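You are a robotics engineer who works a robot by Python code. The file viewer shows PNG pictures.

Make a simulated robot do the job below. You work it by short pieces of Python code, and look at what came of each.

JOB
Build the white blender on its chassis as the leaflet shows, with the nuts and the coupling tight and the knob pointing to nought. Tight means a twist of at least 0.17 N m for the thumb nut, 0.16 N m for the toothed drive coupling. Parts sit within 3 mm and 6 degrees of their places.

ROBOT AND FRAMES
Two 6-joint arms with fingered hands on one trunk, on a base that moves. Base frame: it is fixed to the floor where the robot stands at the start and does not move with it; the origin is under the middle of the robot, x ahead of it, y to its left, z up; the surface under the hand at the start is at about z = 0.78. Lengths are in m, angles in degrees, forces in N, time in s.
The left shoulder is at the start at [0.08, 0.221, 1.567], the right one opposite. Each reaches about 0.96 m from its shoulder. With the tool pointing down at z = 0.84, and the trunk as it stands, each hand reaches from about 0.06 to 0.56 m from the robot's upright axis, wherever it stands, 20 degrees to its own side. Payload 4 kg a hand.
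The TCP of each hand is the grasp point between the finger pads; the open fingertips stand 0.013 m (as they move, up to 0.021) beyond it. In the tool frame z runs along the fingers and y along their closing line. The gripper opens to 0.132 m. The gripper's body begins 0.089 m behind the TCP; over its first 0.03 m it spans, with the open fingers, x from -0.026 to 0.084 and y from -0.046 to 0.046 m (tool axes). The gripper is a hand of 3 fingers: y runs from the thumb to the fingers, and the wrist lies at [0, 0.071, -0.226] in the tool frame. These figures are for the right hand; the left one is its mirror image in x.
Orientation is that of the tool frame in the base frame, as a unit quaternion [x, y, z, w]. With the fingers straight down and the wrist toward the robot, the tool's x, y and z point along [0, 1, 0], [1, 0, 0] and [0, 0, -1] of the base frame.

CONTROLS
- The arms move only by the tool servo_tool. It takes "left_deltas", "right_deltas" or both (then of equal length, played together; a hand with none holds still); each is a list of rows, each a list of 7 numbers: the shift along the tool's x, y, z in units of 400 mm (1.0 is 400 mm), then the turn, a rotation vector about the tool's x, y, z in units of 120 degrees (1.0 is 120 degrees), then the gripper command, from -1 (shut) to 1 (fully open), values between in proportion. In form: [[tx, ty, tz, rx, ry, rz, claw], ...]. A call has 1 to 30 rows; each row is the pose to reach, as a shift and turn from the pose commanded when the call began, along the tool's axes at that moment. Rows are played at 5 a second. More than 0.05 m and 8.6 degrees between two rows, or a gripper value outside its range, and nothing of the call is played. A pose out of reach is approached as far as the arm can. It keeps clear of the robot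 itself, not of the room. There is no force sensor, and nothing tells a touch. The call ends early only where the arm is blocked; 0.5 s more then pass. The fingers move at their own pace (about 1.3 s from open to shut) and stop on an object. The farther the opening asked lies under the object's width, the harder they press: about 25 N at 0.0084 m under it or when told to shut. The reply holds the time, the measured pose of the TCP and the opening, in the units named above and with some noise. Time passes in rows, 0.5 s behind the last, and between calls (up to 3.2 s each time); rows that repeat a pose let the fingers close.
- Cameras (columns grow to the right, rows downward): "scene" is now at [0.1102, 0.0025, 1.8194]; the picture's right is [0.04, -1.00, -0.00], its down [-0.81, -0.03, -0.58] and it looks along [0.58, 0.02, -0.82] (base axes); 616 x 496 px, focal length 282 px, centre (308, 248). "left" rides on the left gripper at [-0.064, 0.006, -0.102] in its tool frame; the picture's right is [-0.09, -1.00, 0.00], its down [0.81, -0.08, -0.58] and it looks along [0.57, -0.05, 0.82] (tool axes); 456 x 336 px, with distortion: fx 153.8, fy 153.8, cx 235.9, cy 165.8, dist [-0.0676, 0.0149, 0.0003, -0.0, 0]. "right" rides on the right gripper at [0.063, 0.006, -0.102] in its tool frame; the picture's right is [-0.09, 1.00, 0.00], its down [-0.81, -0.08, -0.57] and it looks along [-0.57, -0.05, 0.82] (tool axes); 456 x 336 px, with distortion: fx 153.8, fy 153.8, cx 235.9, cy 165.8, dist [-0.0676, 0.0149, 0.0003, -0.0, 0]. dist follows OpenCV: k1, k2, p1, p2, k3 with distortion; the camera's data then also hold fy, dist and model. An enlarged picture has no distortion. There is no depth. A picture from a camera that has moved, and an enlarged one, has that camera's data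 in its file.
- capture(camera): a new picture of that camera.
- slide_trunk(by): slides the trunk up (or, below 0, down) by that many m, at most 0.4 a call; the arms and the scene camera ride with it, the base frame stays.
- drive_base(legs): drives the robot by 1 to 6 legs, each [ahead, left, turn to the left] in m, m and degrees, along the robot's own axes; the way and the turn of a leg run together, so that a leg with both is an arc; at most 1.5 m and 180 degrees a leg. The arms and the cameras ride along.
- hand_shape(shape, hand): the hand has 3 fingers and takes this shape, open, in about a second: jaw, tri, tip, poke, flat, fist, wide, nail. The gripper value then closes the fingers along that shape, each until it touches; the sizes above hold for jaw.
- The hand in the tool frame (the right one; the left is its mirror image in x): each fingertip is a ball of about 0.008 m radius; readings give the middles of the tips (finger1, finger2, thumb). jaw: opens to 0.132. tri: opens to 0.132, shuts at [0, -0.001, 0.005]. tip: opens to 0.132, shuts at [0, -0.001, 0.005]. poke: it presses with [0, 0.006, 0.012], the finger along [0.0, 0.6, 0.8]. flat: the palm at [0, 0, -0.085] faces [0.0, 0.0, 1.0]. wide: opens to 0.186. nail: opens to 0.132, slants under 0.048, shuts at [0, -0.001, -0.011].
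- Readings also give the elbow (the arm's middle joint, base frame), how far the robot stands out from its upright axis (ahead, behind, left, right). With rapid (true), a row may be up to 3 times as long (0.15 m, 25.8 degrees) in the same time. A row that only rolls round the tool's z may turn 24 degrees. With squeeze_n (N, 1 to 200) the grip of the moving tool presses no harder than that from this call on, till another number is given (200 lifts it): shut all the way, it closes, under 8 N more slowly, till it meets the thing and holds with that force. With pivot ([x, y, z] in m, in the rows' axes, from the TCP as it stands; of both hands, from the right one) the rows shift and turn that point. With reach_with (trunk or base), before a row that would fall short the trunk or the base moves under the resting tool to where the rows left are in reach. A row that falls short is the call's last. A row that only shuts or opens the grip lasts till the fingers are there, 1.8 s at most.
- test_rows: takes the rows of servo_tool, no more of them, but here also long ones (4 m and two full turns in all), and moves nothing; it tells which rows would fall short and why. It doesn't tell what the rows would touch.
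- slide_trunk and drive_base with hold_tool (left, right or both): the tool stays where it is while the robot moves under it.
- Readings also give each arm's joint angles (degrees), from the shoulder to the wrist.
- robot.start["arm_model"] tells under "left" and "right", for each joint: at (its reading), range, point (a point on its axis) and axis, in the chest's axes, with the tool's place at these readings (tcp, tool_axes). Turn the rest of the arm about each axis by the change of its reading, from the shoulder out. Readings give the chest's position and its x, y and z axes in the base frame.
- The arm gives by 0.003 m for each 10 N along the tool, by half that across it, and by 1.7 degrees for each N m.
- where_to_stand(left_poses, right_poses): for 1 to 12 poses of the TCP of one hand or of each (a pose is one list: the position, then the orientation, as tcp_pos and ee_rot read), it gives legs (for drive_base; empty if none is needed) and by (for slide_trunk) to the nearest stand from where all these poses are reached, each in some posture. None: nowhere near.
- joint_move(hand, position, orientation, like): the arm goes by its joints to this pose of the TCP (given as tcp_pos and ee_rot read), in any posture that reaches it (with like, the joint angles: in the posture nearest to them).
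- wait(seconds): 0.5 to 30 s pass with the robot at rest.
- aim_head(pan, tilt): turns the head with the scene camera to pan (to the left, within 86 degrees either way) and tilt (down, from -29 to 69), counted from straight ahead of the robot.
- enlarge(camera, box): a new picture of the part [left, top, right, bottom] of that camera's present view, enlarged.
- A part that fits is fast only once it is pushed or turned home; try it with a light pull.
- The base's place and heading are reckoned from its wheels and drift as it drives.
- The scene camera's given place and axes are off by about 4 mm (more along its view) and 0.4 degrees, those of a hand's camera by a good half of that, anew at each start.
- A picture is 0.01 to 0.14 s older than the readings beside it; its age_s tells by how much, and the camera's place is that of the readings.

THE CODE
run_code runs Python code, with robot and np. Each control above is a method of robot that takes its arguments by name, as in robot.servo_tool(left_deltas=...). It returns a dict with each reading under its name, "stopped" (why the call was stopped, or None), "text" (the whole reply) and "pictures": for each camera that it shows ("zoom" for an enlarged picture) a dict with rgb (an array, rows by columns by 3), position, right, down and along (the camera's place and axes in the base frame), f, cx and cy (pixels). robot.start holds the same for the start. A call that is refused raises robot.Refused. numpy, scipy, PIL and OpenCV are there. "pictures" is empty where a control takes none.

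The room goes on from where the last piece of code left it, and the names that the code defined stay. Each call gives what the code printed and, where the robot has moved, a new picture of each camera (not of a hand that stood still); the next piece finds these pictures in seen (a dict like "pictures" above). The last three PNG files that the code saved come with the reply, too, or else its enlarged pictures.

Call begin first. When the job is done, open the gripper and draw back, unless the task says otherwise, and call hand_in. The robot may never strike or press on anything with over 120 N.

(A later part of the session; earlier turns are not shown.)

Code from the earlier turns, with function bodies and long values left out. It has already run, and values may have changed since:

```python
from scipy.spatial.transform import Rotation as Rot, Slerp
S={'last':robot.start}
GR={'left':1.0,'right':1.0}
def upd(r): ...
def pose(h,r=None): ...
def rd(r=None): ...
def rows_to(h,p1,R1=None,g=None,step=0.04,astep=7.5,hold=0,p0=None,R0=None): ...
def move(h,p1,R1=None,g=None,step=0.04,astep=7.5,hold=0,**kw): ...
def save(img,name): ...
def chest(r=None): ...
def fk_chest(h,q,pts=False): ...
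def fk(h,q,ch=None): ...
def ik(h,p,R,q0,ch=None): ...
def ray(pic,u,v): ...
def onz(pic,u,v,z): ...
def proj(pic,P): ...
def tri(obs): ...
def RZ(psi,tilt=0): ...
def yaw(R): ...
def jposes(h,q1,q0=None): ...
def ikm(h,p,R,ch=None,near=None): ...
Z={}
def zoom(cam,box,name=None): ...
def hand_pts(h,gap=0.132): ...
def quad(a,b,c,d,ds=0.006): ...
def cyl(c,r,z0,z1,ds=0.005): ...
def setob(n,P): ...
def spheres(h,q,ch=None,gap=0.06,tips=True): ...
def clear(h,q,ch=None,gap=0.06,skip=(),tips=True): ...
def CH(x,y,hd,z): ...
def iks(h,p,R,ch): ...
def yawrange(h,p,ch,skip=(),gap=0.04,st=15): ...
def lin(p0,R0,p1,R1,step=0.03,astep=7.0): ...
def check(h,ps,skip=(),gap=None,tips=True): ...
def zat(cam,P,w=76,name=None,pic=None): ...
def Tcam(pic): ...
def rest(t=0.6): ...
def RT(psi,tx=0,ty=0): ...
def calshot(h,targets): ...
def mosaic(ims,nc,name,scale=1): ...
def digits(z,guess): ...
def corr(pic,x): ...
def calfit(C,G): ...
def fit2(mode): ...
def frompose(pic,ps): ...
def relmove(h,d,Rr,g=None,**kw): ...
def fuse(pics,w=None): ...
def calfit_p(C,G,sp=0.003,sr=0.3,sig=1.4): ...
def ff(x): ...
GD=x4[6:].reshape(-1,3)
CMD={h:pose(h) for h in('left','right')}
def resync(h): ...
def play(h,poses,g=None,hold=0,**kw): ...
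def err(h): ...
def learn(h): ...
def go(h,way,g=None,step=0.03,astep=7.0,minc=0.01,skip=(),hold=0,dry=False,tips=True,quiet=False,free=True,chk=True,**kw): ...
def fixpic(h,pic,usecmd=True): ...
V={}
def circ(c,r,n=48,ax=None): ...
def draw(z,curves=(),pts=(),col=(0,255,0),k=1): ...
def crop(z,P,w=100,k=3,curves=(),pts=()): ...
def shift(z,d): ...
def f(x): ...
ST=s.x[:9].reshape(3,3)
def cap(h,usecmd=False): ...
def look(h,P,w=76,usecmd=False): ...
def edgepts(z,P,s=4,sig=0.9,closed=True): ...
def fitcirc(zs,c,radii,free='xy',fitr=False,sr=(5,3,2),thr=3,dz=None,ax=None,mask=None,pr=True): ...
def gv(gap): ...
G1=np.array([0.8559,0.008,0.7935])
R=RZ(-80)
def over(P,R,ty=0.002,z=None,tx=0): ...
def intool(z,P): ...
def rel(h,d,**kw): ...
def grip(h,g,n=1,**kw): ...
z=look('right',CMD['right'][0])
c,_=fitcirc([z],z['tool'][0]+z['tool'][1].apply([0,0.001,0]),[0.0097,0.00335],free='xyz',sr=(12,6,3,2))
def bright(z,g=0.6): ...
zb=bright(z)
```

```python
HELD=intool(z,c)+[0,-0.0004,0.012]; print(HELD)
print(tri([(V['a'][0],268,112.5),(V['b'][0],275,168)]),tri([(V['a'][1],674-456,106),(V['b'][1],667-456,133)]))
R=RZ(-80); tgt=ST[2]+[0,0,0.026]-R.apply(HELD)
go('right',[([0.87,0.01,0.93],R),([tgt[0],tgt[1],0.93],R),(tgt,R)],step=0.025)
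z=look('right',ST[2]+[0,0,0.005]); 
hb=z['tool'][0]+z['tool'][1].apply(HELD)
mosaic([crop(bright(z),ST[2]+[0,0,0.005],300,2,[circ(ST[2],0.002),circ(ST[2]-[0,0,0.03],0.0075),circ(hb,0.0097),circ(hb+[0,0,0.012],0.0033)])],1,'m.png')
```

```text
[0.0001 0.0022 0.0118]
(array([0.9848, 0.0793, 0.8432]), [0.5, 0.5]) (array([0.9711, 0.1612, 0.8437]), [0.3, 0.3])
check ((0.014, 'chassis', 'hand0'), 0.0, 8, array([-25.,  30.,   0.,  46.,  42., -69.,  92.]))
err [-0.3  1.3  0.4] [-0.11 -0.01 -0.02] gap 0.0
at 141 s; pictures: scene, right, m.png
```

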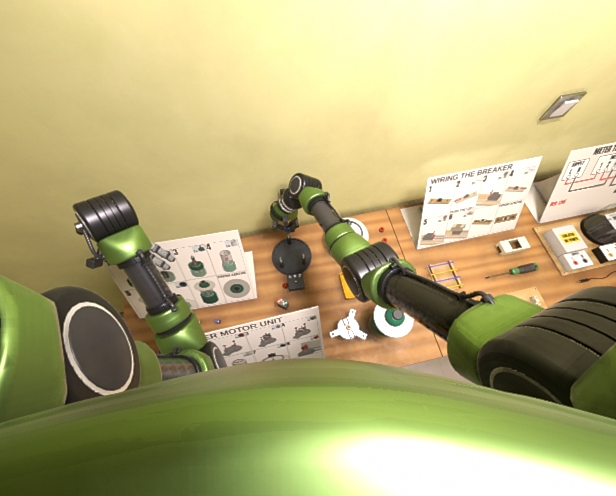

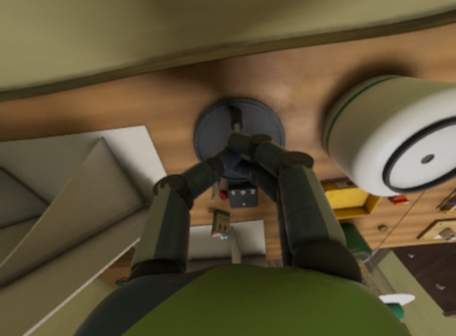

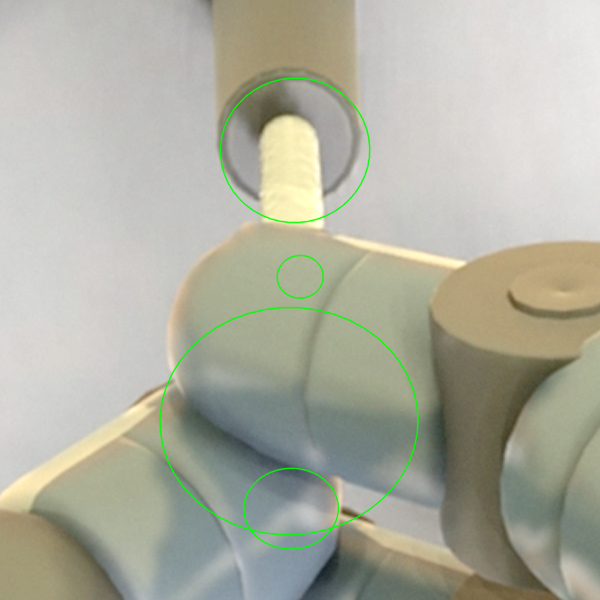

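```python
zoom('scene',[255,225,375,330],'s3')
zoom('right',[185,160,285,235],'r3')
```

```text
at 141 s; pictures: 263_zoom.png, 264_zoom.png
```

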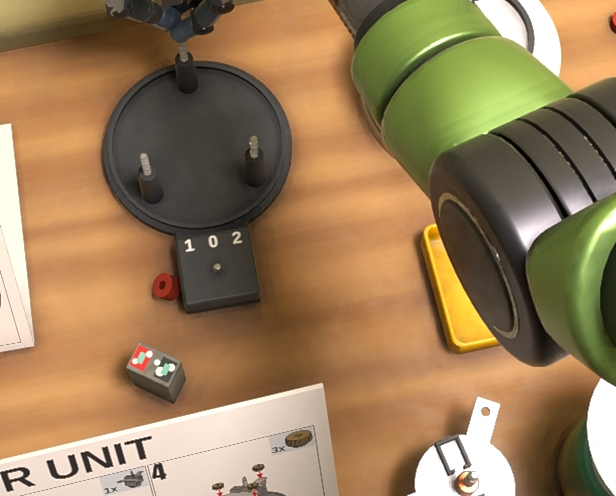

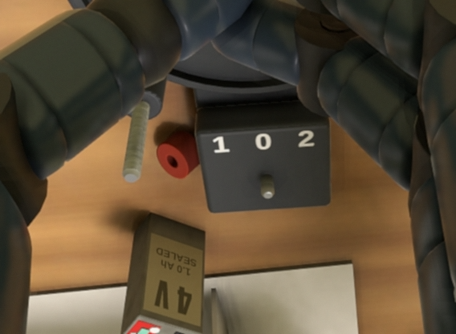

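```python
r3=fixpic('right',Z['r3'],False)
gp=tri([(r3,174,161),(Z['s3'],163,286)]); print(gp)
print('battery top',tri([(Z['s3'],141,358),(Z['r2z'],263,139)]),onz(Z['s3'],152,364,0.85))
go('right',[([1.05,0.135,0.94],R),([0.90,0.14,0.94],R)],g=gv(0.06))
V['f1']=look('right',gp[0],100)
```

```text
(array([0.8981, 0.1488, 0.7986]), [2.6, 2.6])
battery top (array([0.825 , 0.1549, 0.853 ]), [3.5, 3.5]) [0.8248 0.1479 0.85  ]
check ((0.036, 'chassis', 'hand0'), 0.0, 7, array([-36.,   2.,   0.,  89.,  37., -75., 111.]))
err [-0.9  0.4 -1.4] [-0.11 -0.01 -0.02] gap 0.059
at 144 s; pictures: scene, right, 268_zoom.png
```

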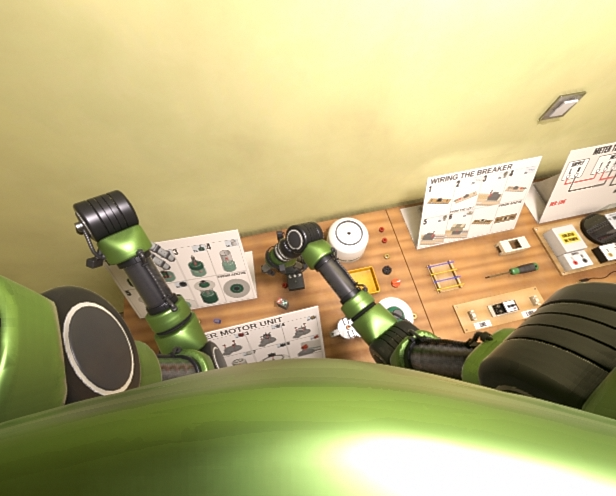

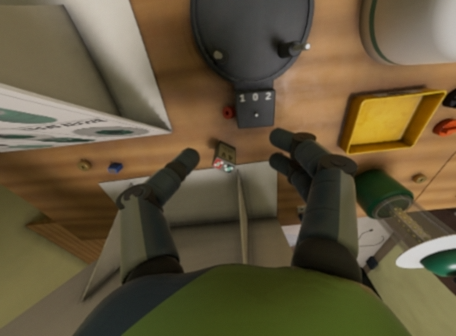

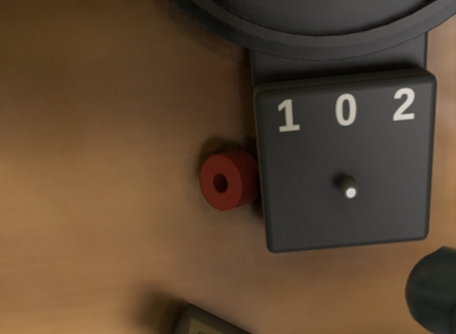

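```python
f1=V['f1']
BX=np.array([onz(f1,*a,0.8096) for a in[(254,86),(435,70),(428,240),(268,254)]]); print('box',BX)
V['f1b']=look('right',[0.83,0.14,0.82],100)
go('right',[([0.885,0.175,0.93],RT(-80))],g=gv(0.06))
V['f2']=look('right',gp[0],76); V['f2b']=look('right',[0.83,0.14,0.82],100)
mosaic([bright(V[k])['rgb'] for k in('f1b','f2','f2b')],3,'m.png')
```

```text
box [[0.9281 0.1421 0.8096]
 [0.937  0.0854 0.8096]
 [0.8821 0.0754 0.8096]
 [0.8725 0.1329 0.8096]]
check ((0.057, 'box', 'hand0'), 0.0, 3, array([-41.,   4.,   0.,  86.,  36., -71., 114.]))
err [-0.2 -1.3 -0.7] [ 0.23  0.02 -0.02] gap 0.059
at 145 s; pictures: scene, right, m.png
```

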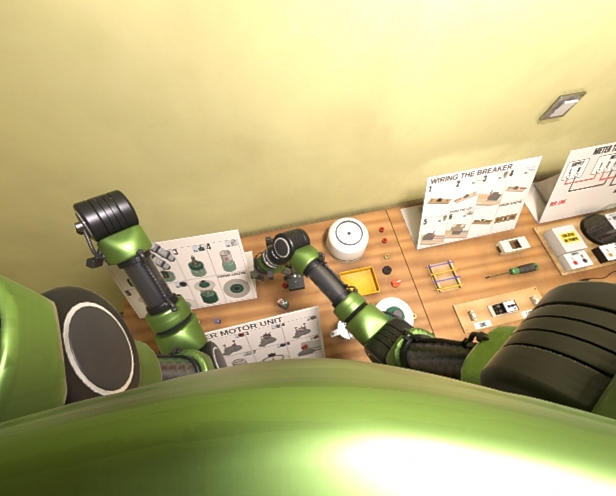

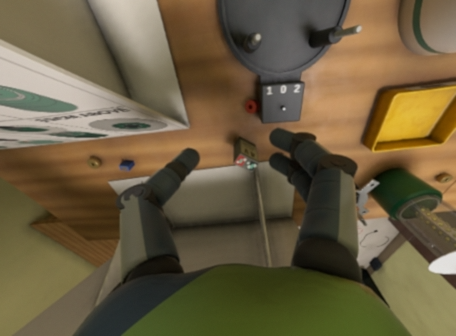

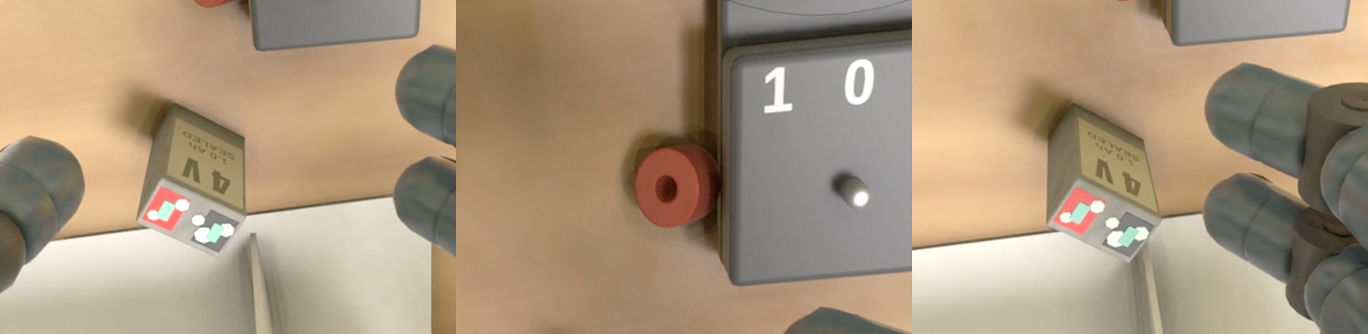

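```python
a,b=V['f1b'],V['f2b']
bt=[tri([(a,*u),(b,v[0]-912,v[1])]) for u,v in[((163,176),(1075,178)),((246,215),(1161,220)),((218,255),(1129,264)),((139,220),(1048,224))]]; print(bt)
print('bottom',tri([(a,173,103),(b,1073-912,103)]),onz(a,173,103,0.781),onz(a,243,139,0.781))
gh=tri([(f1,220,183),(V['f2'],666-456,189)]); print('grommet face',gh)
for t in(30,40,50):
    ax=Rot.from_euler('z',9.5,degrees=True)*Rot.from_euler('x',-t,degrees=True)
    c,_=fitcirc([f1,V['f2']],gh[0],[0.0097,0.00335],free='xyz',ax=ax)
ax=Rot.from_euler('z',9.5,degrees=True)*Rot.from_euler('x',-40,degrees=True)
c,_=fitcirc([f1,V['f2']],gh[0],[0.0097,0.00335],free='xyz',ax=ax)
mosaic([crop(bright(z),c,140,3,[circ(c,0.0097,ax=ax),circ(c-ax.apply([0,0,0.012]),0.0097,ax=ax),BX,BX*[1,1,0]+[0,0,0.781]]) for z in(f1,V['f2'])],2,'m.png')
print('leafL corner',onz(cap('right'),190,128,0.781),onz(cap('right'),160,0,0.781))
```

```text
[(array([0.8337, 0.1631, 0.8349]), [0.1, 0.1]), (array([0.8232, 0.1324, 0.8415]), [0.2, 0.2]), (array([0.8065, 0.1416, 0.845 ]), [0.6, 0.6]), (array([0.8178, 0.1711, 0.8405]), [0.1, 0.1])]
bottom (array([0.8401, 0.1634, 0.7879]), [0.1, 0.1]) [0.8366 0.1638 0.781 ] [0.8217 0.1332 0.781 ]
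grommet face (array([0.8937, 0.1519, 0.7988]), [0.0, 0.0])
c [0.8939 0.1521 0.7992] r [9.7  3.35] medres 0.55 n 259
c [0.894  0.152  0.7996] r [9.7  3.35] medres 0.53 n 243
c [0.8953 0.1523 0.8045] r [9.7  3.35] medres 0.47 n 172
c [0.894  0.152  0.7996] r [9.7  3.35] medres 0.53 n 243
leafL corner [0.8463 0.2504 0.781 ] [1.0085 0.2744 0.781 ]
at 145 s; pictures: m.png
```

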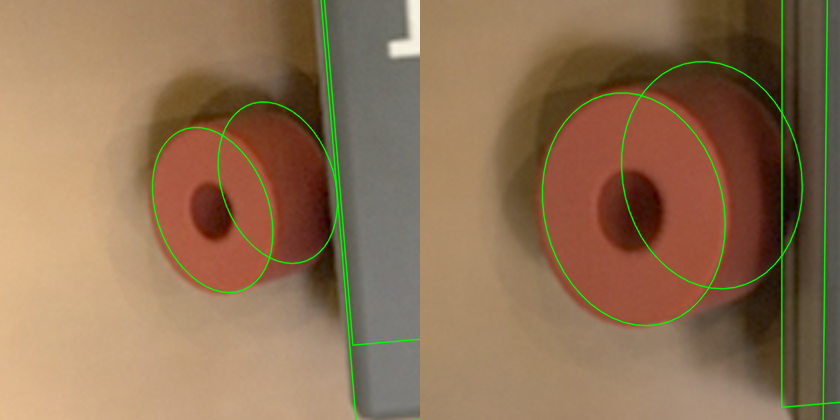

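```python
setob('box',np.vstack([quad(np.r_[a,0.781],np.r_[b,0.781],np.r_[b,0.845],np.r_[a,0.845],0.004) for a,b in zip([(0.836,0.163),(0.822,0.132),(0.804,0.141),(0.818,0.172)],[(0.822,0.132),(0.804,0.141),(0.818,0.172),(0.836,0.163)])]))
sc=cap('scene'); s3=Z['s3']
print('scene cam check (px in zoom)',proj(s3,ST),proj(s3,GD))
print('leaf TR',tri([(s3,323,383),(Z['s1z'],196,276),(Z['r2z'],192,244)]))
R=RZ(-80.5); u=np.array([np.cos(np.radians(9.5)),np.sin(np.radians(9.5)),0]); w=np.array([-u[1],u[0],0])
gc=np.array([0.8946,0.1486,0.791])
r=grip('right',gv(0.085),2); th=np.array(r['right_fingertips'][2])
t0=gc+u*0.024+w*0.003; t1=gc-u*0.016+w*0.003
pA=t0-R.apply(th); pB=t1-R.apply(th); print(pA,pB)
go('right',[([pA[0],pA[1],0.92],R),(pA+[0,0,0.03],R)],step=0.02)
go('right',[(pA,R),(pB,R)],dry=True)
z=look('right',t0,90)
save(draw(bright(z),[circ(t0,0.009),BX,circ(t1,0.009)],[z['tool'][0]+z['tool'][1].apply(th)],k=2),'m.png')
```

```text
scene cam check (px in zoom) [[247.1413 144.8865]
 [137.4598 162.6166]
 [175.4682  46.1096]] [[183.7758 253.5384]
 [207.6595 248.9508]
 [231.6268 245.3375]]
leaf TR (array([0.7657, 0.0314, 1.0491]), [1.8, 1.7, 3.5])
gap 0.0862 [[0.0119, 0.0511, 0.0062], [-0.0117, 0.0503, 0.0068], [-0.0004, -0.0501, 0.0039]] 
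[0.9264 0.1062 0.7949] [0.887  0.0996 0.7949]
check ((0.017, 'chassis', 'hand0'), 0.0, 5, array([-30.,   8.,   0.,  62.,  43., -62.,  92.]))
err [-0.2  2.3 -0.6] [ 0.24 -0.1   0.02] gap 0.0864
check ((0.008, 'chassis', 'hand0'), 0.0, 10, array([-32.,   4.,   0.,  62.,  45., -58.,  90.]))
at 149 s; pictures: scene, right, m.png
```

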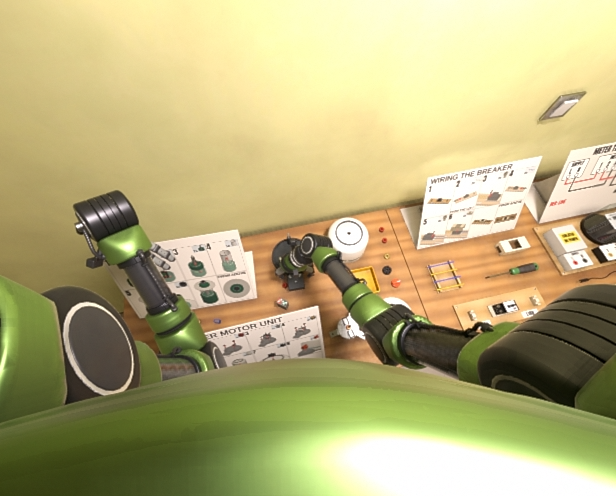

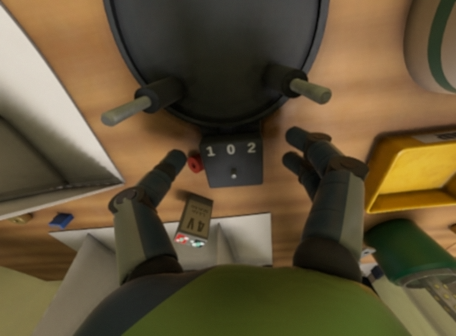

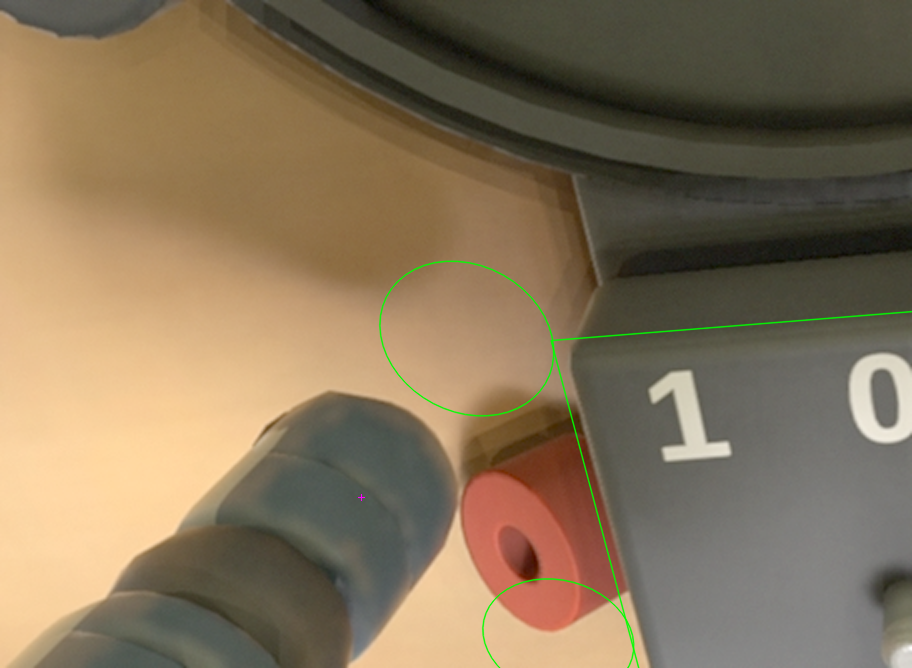

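```python
dd=-w*0.001
go('right',[(pA+dd+[0,0,0.0005],R)],step=0.006,minc=0.005)
go('right',[((pA+pB)/2+dd+[0,0,0.0005],R)],step=0.003,minc=0.005)
z1=look('right',gc,110)
go('right',[(pB+dd+[0,0,0.0005],R)],step=0.003,minc=0.005)
z2=look('right',gc-u*0.025,110)
mosaic([bright(z1)['rgb'],bright(z2)['rgb']],2,'m.png')
```

```text
check ((0.008, 'chassis', 'hand0'), 0.0, 2, array([-29.,  11.,   0.,  53.,  46., -58.,  87.]))
err [-0.5 -0.3  0.1] [ 0.24 -0.1   0.02] gap 0.0864
check ((0.009, 'chassis', 'hand0'), 0.0, 1, array([-31.,   8.,   0.,  57.,  45., -58.,  88.]))
err [ 0.4 -0.2  0.7] [ 0.24 -0.1   0.02] gap 0.0864
check ((0.02, 'chassis', 'hand7'), 0.0, 1, array([-32.,   4.,   0.,  61.,  45., -58.,  90.]))
err [0.9 0.8 0. ] [ 0.24 -0.1   0.02] gap 0.0864
at 156 s; pictures: scene, right, m.png
```

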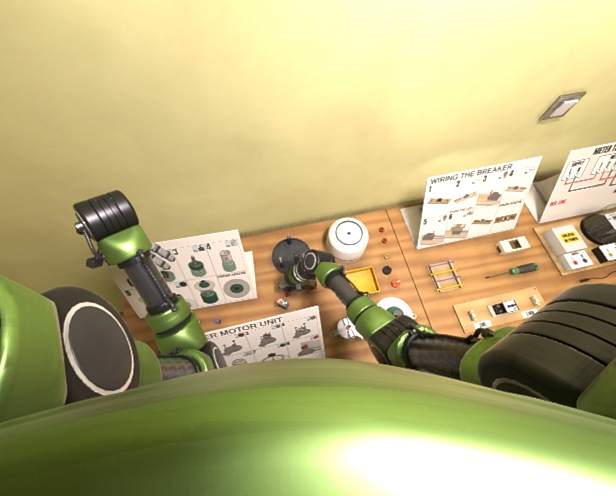

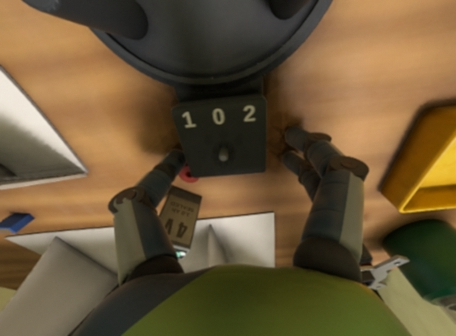

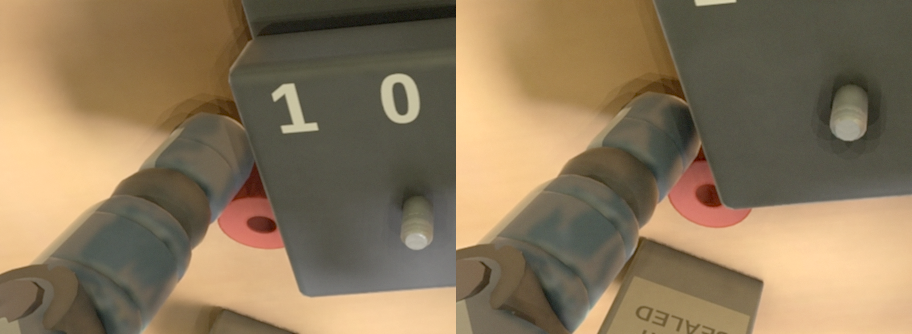

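```python
print(onz(z2,711-456,195,0.7935))
go('right',[(CMD['right'][0]+u*0.003+w*0.002+[0,0,0.04],R),(CMD['right'][0]+[0,0,0.09],R),([0.86,0.13,0.90],RZ(-95))],step=0.015,g=gv(0.085))
z=look('right',[0.86,0.138,0.79],110); V['f3']=z
save(draw(bright(z),[BX],k=2),'m.png')
```

```text
[0.8641 0.1397 0.7935]
check ((0.026, 'box', 'hand3'), 0.0, 8, array([-40.,  -5.,   0.,  91.,  32., -59., 125.]))
err [0.4 0.2 2.6] [-0.23 -0.1   0.19] gap 0.0864
at 159 s; pictures: scene, right, m.png
```

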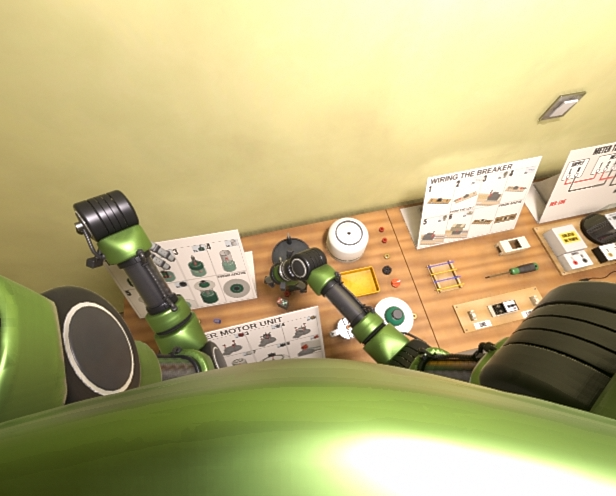

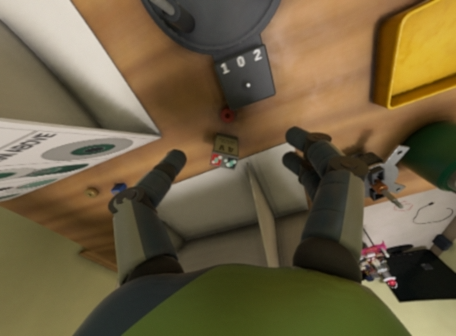

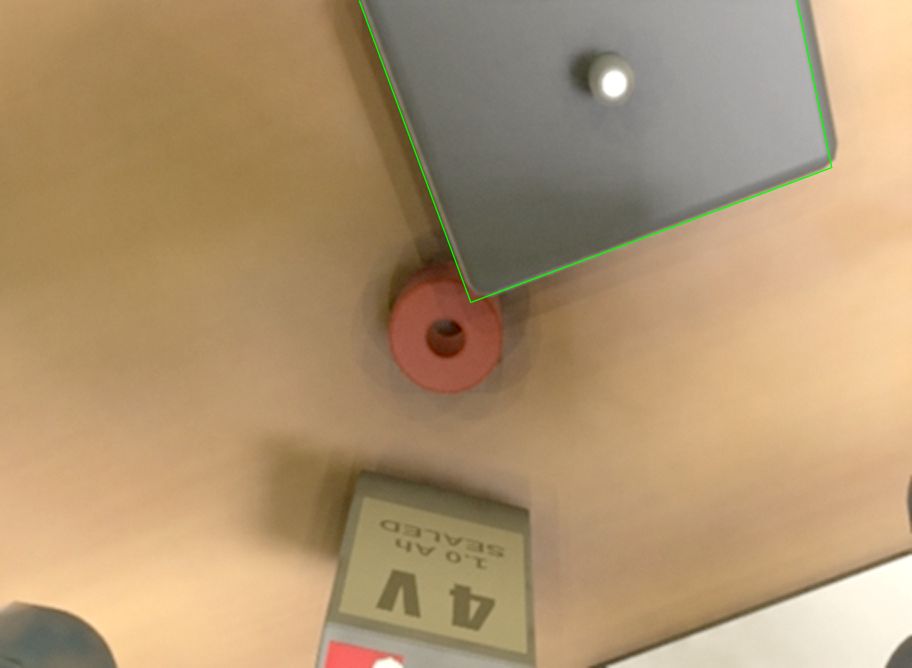

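```python
setob('leafB',quad([0.515,0.415,0.78],[0.615,-0.004,0.78],[0.768,0.029,1.046],[0.672,0.447,1.046]))
c,_=fitcirc([V['f3']],onz(V['f3'],223,169,0.7935),[0.0097,0.00335])
for psi in(-80,-90,-100,-110,80,90):
    q,e=iks('right',over([0.852,0.135,0.795],RZ(psi)),RZ(psi),None); print(psi,e<0.5,q.round(),clear('right',q,None,0.03,skip=('box',)),clear('right',q,None,0.03))
```

```text
c [0.8629 0.1397 0.7935] r [9.7  3.35] medres 0.26 n 142
-80 True [-39.   4.   0.  61.  45. -53.  95.] (-0.005, 'leafB', 'fore') (-0.005, 'leafB', 'fore')
-90 True [-41.   2.   0.  63.  43. -46. 105.] (-0.013, 'leafB', 'fore') (-0.013, 'leafB', 'fore')
-100 True [-42.   1.   0.  65.  39. -39. 117.] (-0.019, 'leafB', 'fore') (-0.019, 'leafB', 'fore')
-110 True [-44.  -0.   0.  66.  32. -33. 132.] (-0.027, 'leafB', 'fore') (-0.027, 'leafB', 'fore')
80 True [-53.  26.   0.  28. -17. -91. -22.] (0.029, 'leafB', 'fore') (-0.001, 'box', 'hand2')
90 True [-54.  24.   0.  32. -22. -90. -29.] (0.019, 'leafB', 'fore') (-0.007, 'box', 'hand2')
at 159 s; pictures: none, as the robot has not moved
```

```python
def hand_pts(h,gap=0.132):
    sx=1 if h=='right' else -1; o=gap/2+0.008; k=0.036+o*0.55
    L=[([0,-o,0.004],0.009),([0.012,o,0.005],0.009),([-0.012,o,0.005],0.009)]
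    for y,z_,r in[((o+k)/2,-0.014,0.011),(k,-0.035,0.014),((k+0.032)/2,-0.062,0.014),(0.032,-0.085,0.016)]:
        L+=[([0,-y,z_],r),([0.013,y,z_],r),([-0.013,y,z_],r)]
    L+=[([0,0,-0.125],0.05),([0.064*sx,0.006,-0.112],0.024),([0,0.02,-0.16],0.048),([0,0.045,-0.195],0.048),([0,0.071,-0.226],0.06)]
    return L
def spheres(h,q,ch=None,gap=0.06,tips=True):
    p,R,P=fk(h,q,ch); L=[]
    p=p+OFFZ; P=P+OFFZ
    for t in np.linspace(0,1,8): L.append((P[1]+(P[3]-P[1])*t,0.065,'upper'))
    d=P[5]-P[4]; d/=np.linalg.norm(d)
    for t in np.arange(0.03,0.35,0.02): L.append((P[5]-d*t,0.052 if t>0.18 else 0.042,'fore'))
    for i,(c,r) in enumerate(hand_pts(h,gap)):
        if tips or i>5: L.append((p+R.apply(c),r,'hand%d'%i))
    return L
OFFZ=np.array([0.002,0,-0.002])
G1=c.copy(); R=RZ(72)
q,e=iks('right',over(G1,R,z=0.795),R,None); print(e,q,clear('right',q,None,0.03),clear('right',q,None,0.03,skip=('box',)))
go('right',[([0.90,0.12,0.93],RT(-60)),([0.90,0.12,0.93],RT(-10,-12)),([0.90,0.12,0.93],RT(35,-20)),([0.88,0.13,0.90],RT(72,-8)),(over(G1,R,z=0.86),R)],g=gv(0.031))
z=look('right',G1,90); save(draw(bright(z),[circ(G1,0.0097),BX],k=2),'m.png')
```

```text
1.4014879874488826 [-50.9311  34.848    0.      12.1078 -13.3514 -84.801  -15.4194] (0.015, 'box', 'hand1') (0.044, 'chassis', 'hand5')
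check ((0.033, 'box', 'hand1'), 0.0, 10, array([ -51.,   19.,    0.,   54.,  -14., -110.,  -21.]))
err [ 0.4  0.6 -0.2] [-0.11  0.02  0.05] gap 0.0307
at 165 s; pictures: scene, right, m.png
```

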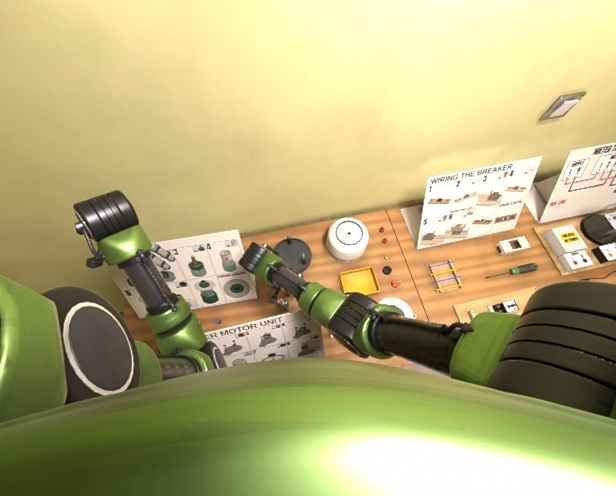

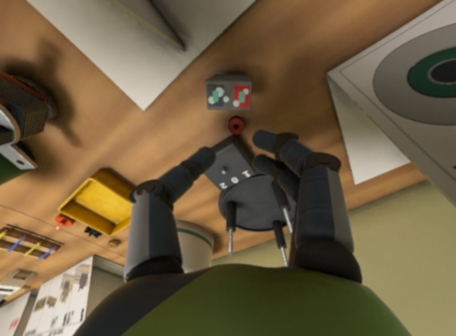

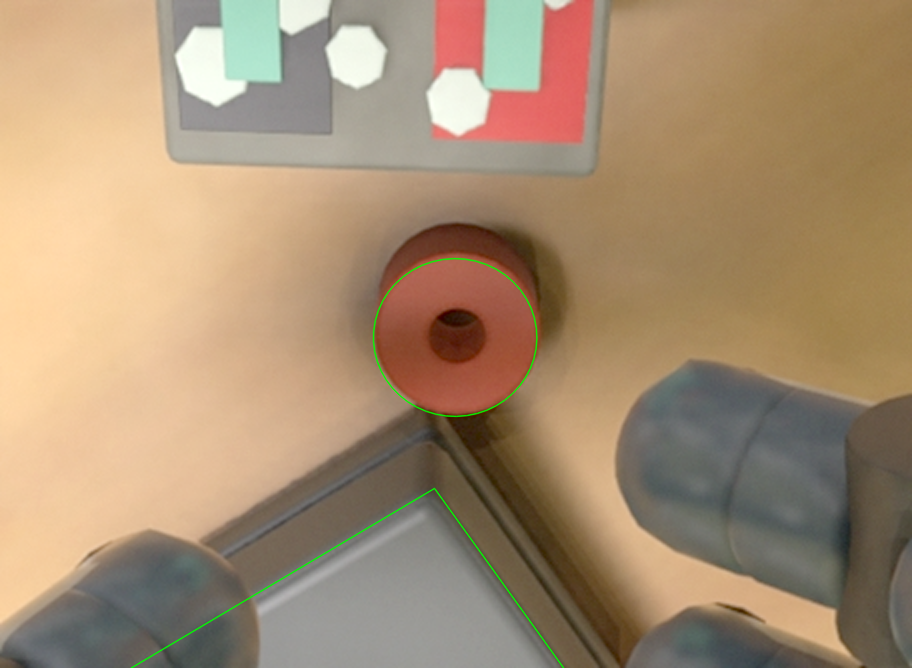

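```python
def trunk(by,hold=None):
    c,A=chest()
    for h in('left','right'):
        if hold in(h,'both'): continue
        print(h,'clear after',clear(h,S['last'][h+'_joint angles'],(c+[0,0,by],A),(GR[h]+1)*0.066))
        assert clear(h,S['last'][h+'_joint angles'],(c+[0,0,by],A),(GR[h]+1)*0.066)[0]>0.01
    r=upd(robot.slide_trunk(by=by,**({'hold_tool':hold} if hold else {}))); rest(0.6)
    for h in('left','right'): resync(h)
    print(r['stopped'],S['last']['chest position'])
trunk(-0.03,'right')
go('right',[(over(G1,R,z=0.835),R)],step=0.015,minc=0.005)
z=look('right',G1); c,_=fitcirc([z],G1,[0.0097,0.00335],sr=(9,4,2)); print(intool(z,c)*1000)
save(draw(bright(z),[circ(c,0.0097),BX],k=1),'m.png')
```

```text
left clear after (0.071, 'leafB', 'fore')
None [0.5118, 0.0608, 1.5463]
check ((0.012, 'box', 'hand1'), 0.0, 4, array([ -51.,   19.,    0.,   53.,  -14., -109.,  -21.]))
err [-0.4 -1.9  1. ] [-0.11  0.02  0.05] gap 0.0307
c [0.8627 0.1396 0.7935] r [9.7  3.35] medres 0.49 n 137
[-0.1594  3.6438 41.8243]
at 168 s; pictures: scene, right, left, m.png
```

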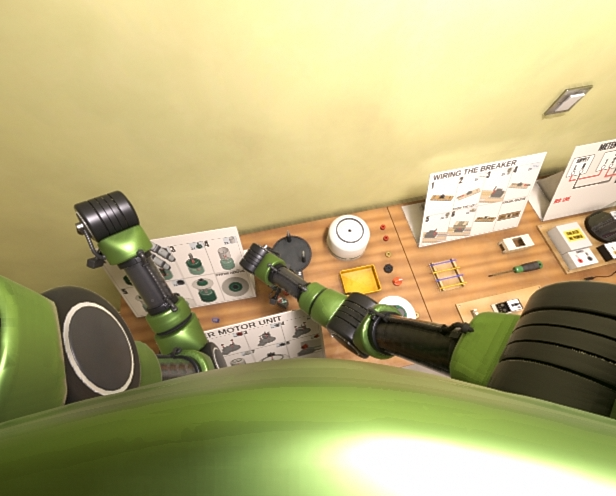

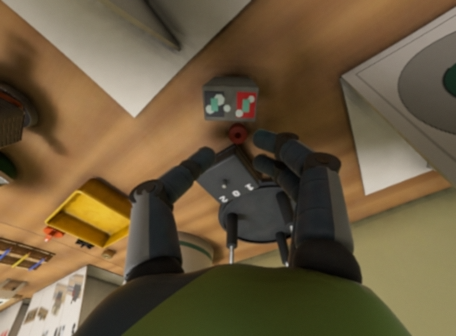

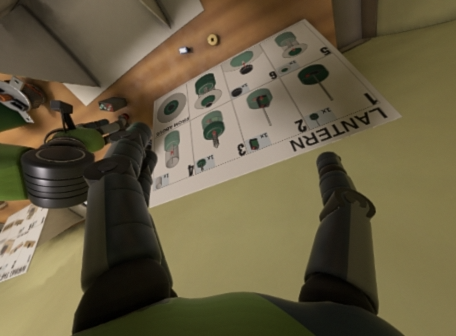

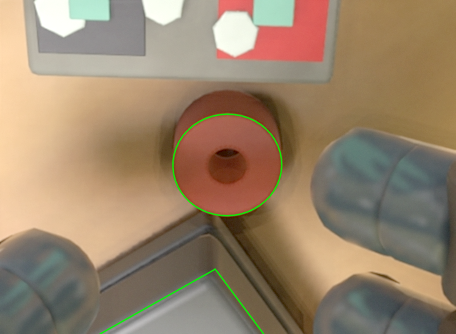

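```python
rel('right',R.apply([0,0.0018,0.025]),step=0.008)
rel('right',R.apply([0,0,0.0165]),step=0.005,free=False)
grip('right',gv(0.021),2,squeeze_n=8)
grip('right',gv(0.0115),3)
rel('right',[0,0,0.004],step=0.004)
for i in range(4):
    r=rest(4); print(r['right_finger_gap'],r['right_fingertips'])
z=look('right',CMD['right'][0]); save(draw(bright(z)),'m.png')
```

```text
err [ 0.4 -0.1 -0.6] [-0.06  0.01  0.03] gap 0.0307
err [ 0.6 -0.1  1.3] [-0.06 -0.11  0.02] gap 0.0321
gap 0.0223 [[0.0117, 0.0153, 0.0027], [-0.0122, 0.0152, 0.004], [-0.0004, -0.0142, 0.0008]] 
gap 0.0158 [[0.0118, 0.0139, 0.0041], [-0.0124, 0.0138, 0.0041], [0.0005, -0.0132, 0.0016]] 
err [-0.2  0.5  0. ] [-0.04  0.01  0.02] gap 0.0135
0.0127 [[0.0125, 0.014, 0.0042], [-0.0117, 0.0137, 0.0043], [-0.0004, -0.0136, 0.0029]]
0.0132 [[0.0125, 0.014, 0.0042], [-0.0117, 0.0137, 0.0043], [-0.0002, -0.0138, 0.0033]]
0.0113 [[0.0122, 0.0147, 0.0058], [-0.0118, 0.0144, 0.0057], [0.0002, -0.0139, 0.0036]]
0.0125 [[0.0126, 0.0139, 0.0056], [-0.013, 0.0148, 0.0048], [0.0003, -0.0131, 0.0033]]
at 192 s; pictures: scene, right, m.png
```

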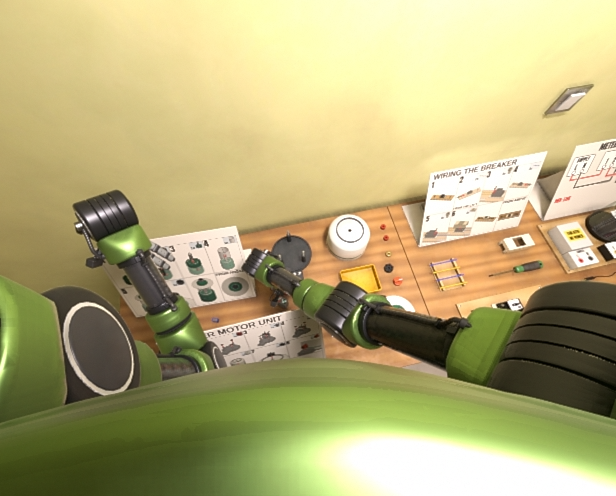

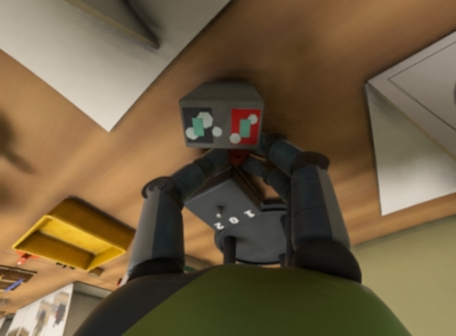

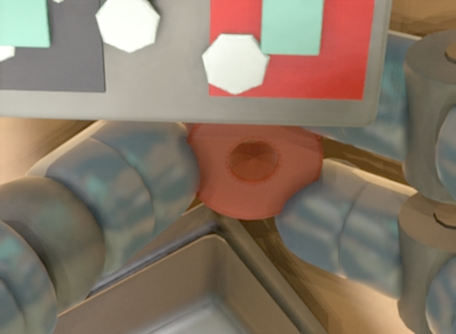

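```python
def held(h,radii,guess,show=True,H=0.011,w=76,free='xyz',dz=None,sr=(12,6,3,2)):
    z=look(h,CMD[h][0],w); p,R=z['tool']; ax=R*Rot.from_euler('x',180,degrees=True)
    c,_=fitcirc([bright(z)],p+R.apply(guess),radii,free=free,sr=sr,ax=ax,dz=dz)
    t=intool(z,c); print('held top in tool',t*1000,S['last'][h+'_fingertips'])
    if show: mosaic([crop(bright(z),c-[0,0,0.003],200,2,[circ(c,r,ax=ax) for r in radii]+[circ(c+R.apply([0,0,H]),radii[0],ax=ax)])],1,'m.png')
    return t,z
rel('right',[0,0,0.03],step=0.006)
t,z=held('right',[0.0097,0.00335],[0,0.003,0.0])
```

```text
err [ 0.5 -0.8  0. ] [-0.03  0.    0.01] gap 0.0132
c [0.863  0.1419 0.8278] r [9.7  3.35] medres 0.27 n 122
held top in tool [ 1.3991  3.5099 -0.431 ] [[0.0126, 0.0139, 0.0056], [-0.013, 0.0148, 0.0048], [0.0003, -0.0131, 0.0033]]
at 194 s; pictures: scene, right, m.png
```

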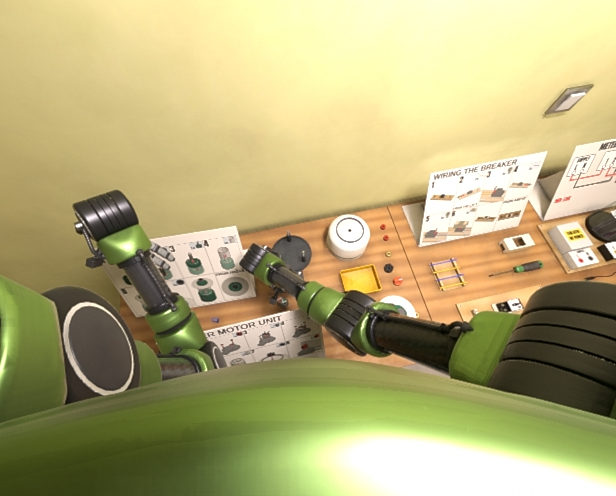

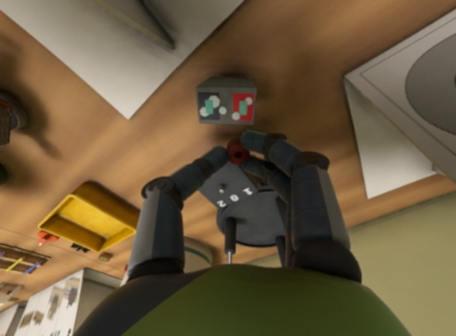

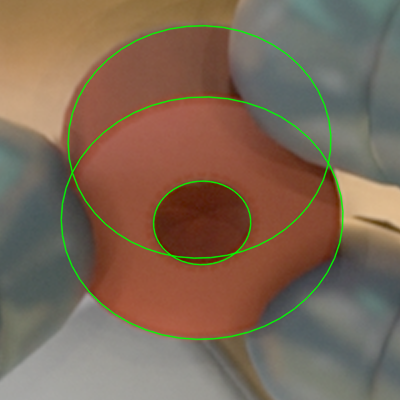

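```python
HELD=t+[0,-0.0003,0.011]
for i in range(3):
    for psi in(90,105,120,135):
        print(i,psi,[ (round(e,1),clear('right',q,None,0.02,skip=('chassis',))[0]) for dz in(-0.02,0.04) for q,e in[iks('right',ST[i]+[0,0,dz],RZ(psi),None)]])
```

```text
0 90 [(np.float64(0.0), 0.05), (np.float64(0.0), 0.068)]
0 105 [(np.float64(0.0), 0.045), (np.float64(0.0), 0.06)]
0 120 [(np.float64(0.0), 0.036), (np.float64(0.0), 0.054)]
0 135 [(np.float64(0.0), 0.028), (np.float64(0.0), 0.049)]
1 90 [(np.float64(0.0), 0.004), (np.float64(0.0), 0.043)]
1 105 [(np.float64(0.0), 0.017), (np.float64(0.0), 0.045)]
1 120 [(np.float64(0.0), 0.032), (np.float64(0.0), 0.043)]
1 135 [(np.float64(0.0), 0.045), (np.float64(0.0), 0.047)]
2 90 [(np.float64(26.6), 0.053), (np.float64(4.1), 0.077)]
2 105 [(np.float64(18.8), 0.044), (np.float64(0.0), 0.069)]
2 120 [(np.float64(9.9), 0.039), (np.float64(0.0), 0.068)]
2 135 [(np.float64(0.5), 0.037), (np.float64(0.0), 0.072)]
at 194 s; pictures: none, as the robot has not moved
```

```python
for i in range(2):
    fitcirc([bright(V[k][i]) for k in 'abcd'],np.r_[ST[i][:2],0.8435],[0.0075],free='xyz',fitr=True,sr=(8,5,3))
R=RZ(125); tgt=ST[1]+[0,0,0.025]-R.apply(HELD)
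go('right',[(CMD['right'][0]*[1,1,0]+[0,0,0.875],None),([0.90,0.145,0.905],RT(95)),(tgt+[0,0,0.005],R),(tgt,R)],step=0.015,astep=5)
t,z=held('right',[0.0097,0.00335],t,show=False)
z=look('right',ST[1]+[0,0,0.005]); hb=z['tool'][0]+z['tool'][1].apply(HELD)
mosaic([crop(bright(z),ST[1]+[0,0,0.005],320,2,[circ(ST[1],0.002),circ(np.r_[ST[1][:2],0.8435],0.0075),circ(hb,0.0097),circ(hb+[0,0,0.011],0.0033)])],1,'m.png')
```

```text
c [0.9852 0.0795 0.8431] r [7.346] medres 0.64 n 207
c [0.9714 0.1619 0.8414] r [7.2632] medres 0.73 n 222
check ((0.01, 'box', 'hand1'), 11.2, 5, array([-48.,  22.,   0.,  62., -39., -94., -76.]))
Traceback (most recent call last):
  File "code55", line 5, in <module>
    go('right',[(CMD['right'][0]*[1,1,0]+[0,0,0.875],None),([0.90,0.145,0.905],RT(95)),(tgt+[0,0,0.005],R),(tgt,R)],step=0.015,astep=5)
    ~~^^^^^^^^^^^^^^^^^^^^^^^^^^^^^^^^^^^^^^^^^^^^^^^^^^^^^^^^^^^^^^^^^^^^^^^^^^^^^^^^^^^^^^^^^^^^^^^^^^^^^^^^^^^^^^^^^^^^^^^^^^^^^^^^^
  File "code33", line 45, in go
    if c[0][0]<minc or c[1]>1: raise Exception('path not clear')
                               ^^^^^^^^^^^^^^^^^^^^^^^^^^^^^^^^^
Exception: path not clear
at 194 s; pictures: none, as the robot has not moved
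```

```python
go('right',[(CMD['right'][0]+[0.006,0,0.018],None),([0.885,0.145,0.865],RT(92)),([0.91,0.145,0.905],RT(110)),(tgt+[0,0,0.005],R),(tgt,R)],step=0.015,astep=5,minc=0.008)
t,z=held('right',[0.0097,0.00335],t,show=False)
z=look('right',ST[1]+[0,0,0.005]); hb=z['tool'][0]+z['tool'][1].apply(HELD)
mosaic([crop(bright(z),ST[1]+[0,0,0.005],320,2,[circ(ST[1],0.002),circ(np.r_[ST[1][:2],0.8428],0.0073),circ(hb,0.0097),circ(hb+[0,0,0.011],0.0033)])],1,'m.png')
```

```text
check ((0.013, 'box', 'hand1'), 0.0, 5, array([-48.,  22.,   0.,  62., -39., -94., -76.]))
err [-0.6 -0.7 -0.1] [ 0.    0.   -0.09] gap 0.0132
c [0.9704 0.162  0.9115] r [9.7  3.35] medres 0.27 n 124
held top in tool [ 1.5314  3.55   -0.5613] [[0.0126, 0.0139, 0.0056], [-0.013, 0.0148, 0.0048], [0.0003, -0.0131, 0.0033]]
at 199 s; pictures: scene, right, m.png
```

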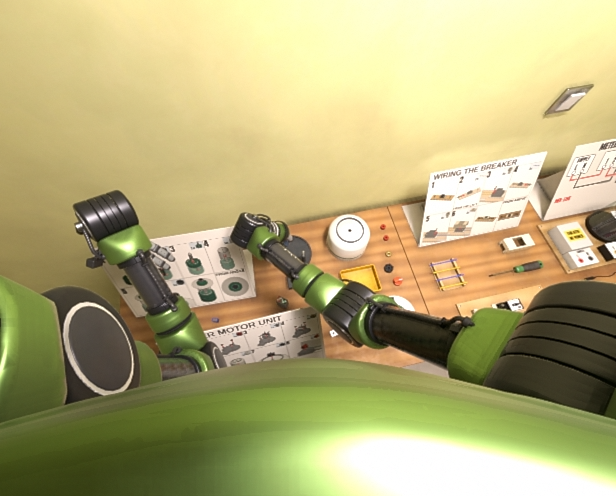

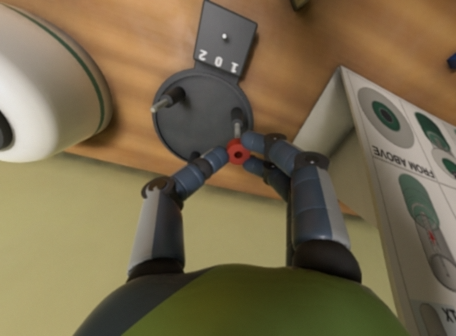

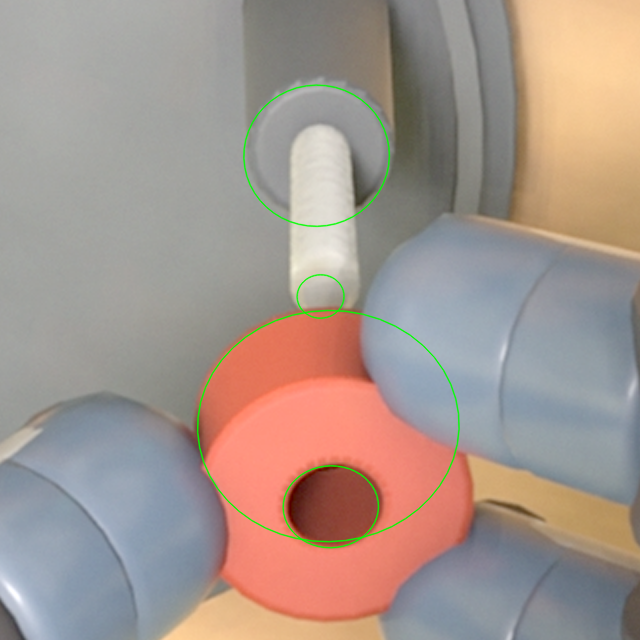

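```python
ZSH=0.8432
def studfit(z,xy,show=None):
    zb=bright(z); c0=np.r_[xy[:2],ZSH]
    cu=proj(z,c0)[0]; dn=proj(z,c0+[0,0,0.01])[0]-cu; dn/=np.linalg.norm(dn)
    def mask(z_,j,e):
        d=(e-cu); d/=np.linalg.norm(d,axis=1)[:,None]
        return (d@dn<(0.15 if j==0 else 0.5))*(1.0 if j==0 else 0.6)
    c,_=fitcirc([zb],c0,[0.003,0.0074],sr=(7,4,2),mask=mask,pr=False)
    return c
def align_stud(i,HELD,rr=0.0097,show=True):
    z=look('right',ST[i]+[0,0,-0.008]); c=studfit(z,ST[i]); hb=z['tool'][0]+z['tool'][1].apply(HELD)
    d=c-hb; print('stud - held (mm)',(d[:2]*1000).round(2),'bottom above tip',round((hb[2]-ST[i][2])*1000,1),'stud vs model',((c-ST[i])[:2]*1000).round(2))
    if show: mosaic([crop(bright(z),ST[i]+[0,0,-0.008],280,2,[circ(c,0.003),circ(c,0.0074),circ(hb,rr),circ(hb+[0,0,0.011],0.0033)])],1,'m.png')
    return np.r_[d[:2],0],hb[2]-ST[i][2]
HELD=t+[0,-0.0003,0.011]
d,hh=align_stud(1,HELD)
rel('right',d+[0,0,0.003-hh],step=0.008)
d,hh=align_stud(1,HELD)
```

```text
stud - held (mm) [-0.03  0.12] bottom above tip 24.5 stud vs model [-0.59  0.16]
err [ 0.  -0.3 -0. ] [ 0.    0.   -0.07] gap 0.0132
stud - held (mm) [ 0.37 -0.48] bottom above tip 3.5 stud vs model [ 0.   -0.53]
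at 200 s; pictures: scene, right, m.png
```

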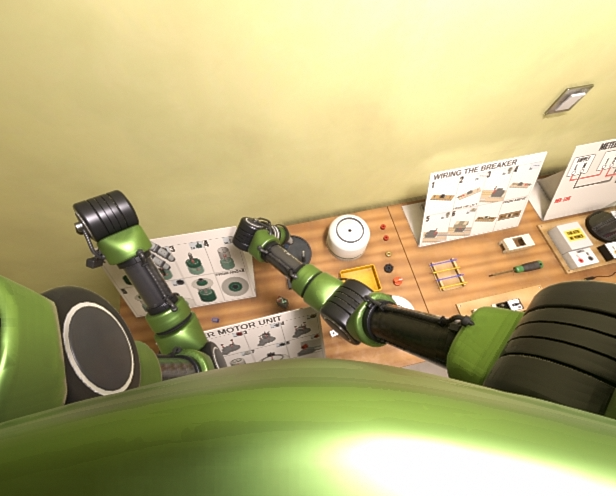

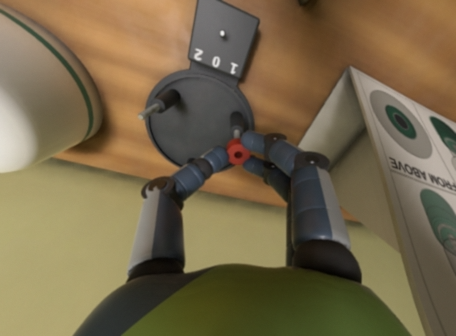

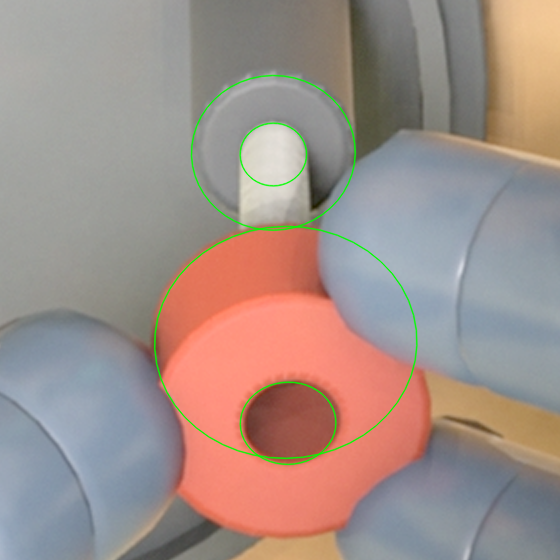

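```python
rel('right',d*0.8+[0,0,-0.001],step=0.002)
rel('right',[0,0,-0.008],step=0.0015,free=False)
t2,z=held('right',[0.0097,0.00335],t)
```

```text
err [-1.1 -0.4 -1.1] [ 0.    0.   -0.06] gap 0.013
err [ 0.3 -0.1  0.3] [ 0.    0.   -0.04] gap 0.0106
c [0.9709 0.1619 0.8794] r [9.7  3.35] medres 0.26 n 125
held top in tool [0.9004 3.5748 1.2508] [[0.0124, 0.0146, 0.005], [-0.0114, 0.0139, 0.0057], [0.0005, -0.0142, 0.0039]]
at 204 s; pictures: scene, right, m.png
```

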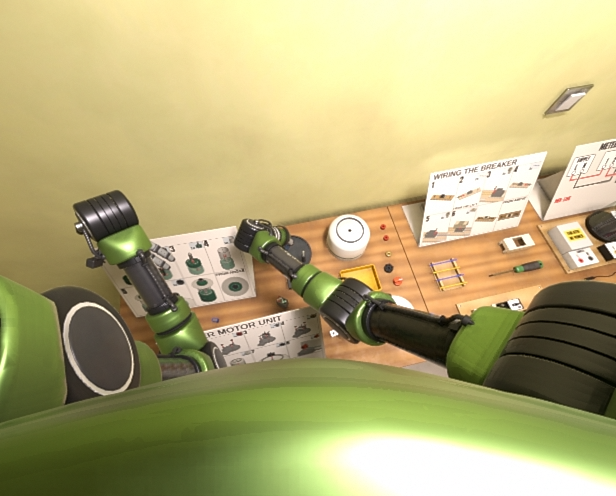

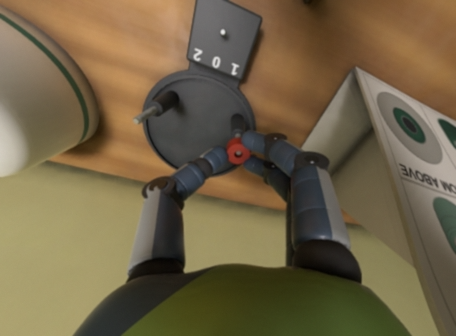

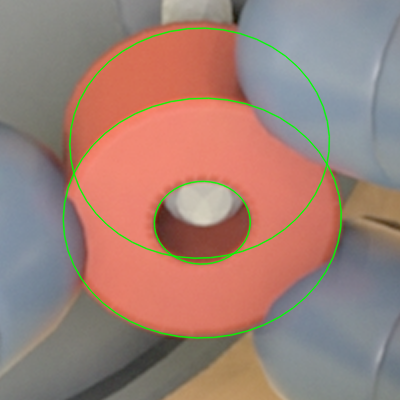

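```python
rel('right',[0,0,-0.020],step=0.003,free=False)
t2,z=held('right',[0.0097,0.00335],t2,show=False); a=bright(z)['rgb']
rel('right',[0,0,-0.0075],step=0.0015,free=False)
t2,z=held('right',[0.0097,0.00335],t2,show=False); mosaic([a,bright(z)['rgb']],2,'m.png'); print(z['tool'][0])
```

```text
err [-0.8  0.7 -1.9] [ 0.    0.   -0.04] gap 0.013
c [0.9703 0.1613 0.8597] r [9.7  3.35] medres 0.49 n 90
held top in tool [ 1.4925  3.4233 -0.4896] [[0.0119, 0.0136, 0.0052], [-0.0122, 0.0141, 0.005], [-0.0005, -0.0125, 0.0026]]
err [ 1.  -0.6  2.9] [ 0.11  0.03 -0.04] gap 0.0125
c [0.9709 0.1606 0.8569] r [9.7  3.35] medres 0.26 n 108
held top in tool [ 1.9768  3.3153 -1.9472] [[0.0119, 0.0136, 0.0052], [-0.012, 0.0131, 0.0049], [-0.0005, -0.0125, 0.0026]]
[0.9744 0.159  0.855 ]
at 209 s; pictures: scene, right, m.png
```

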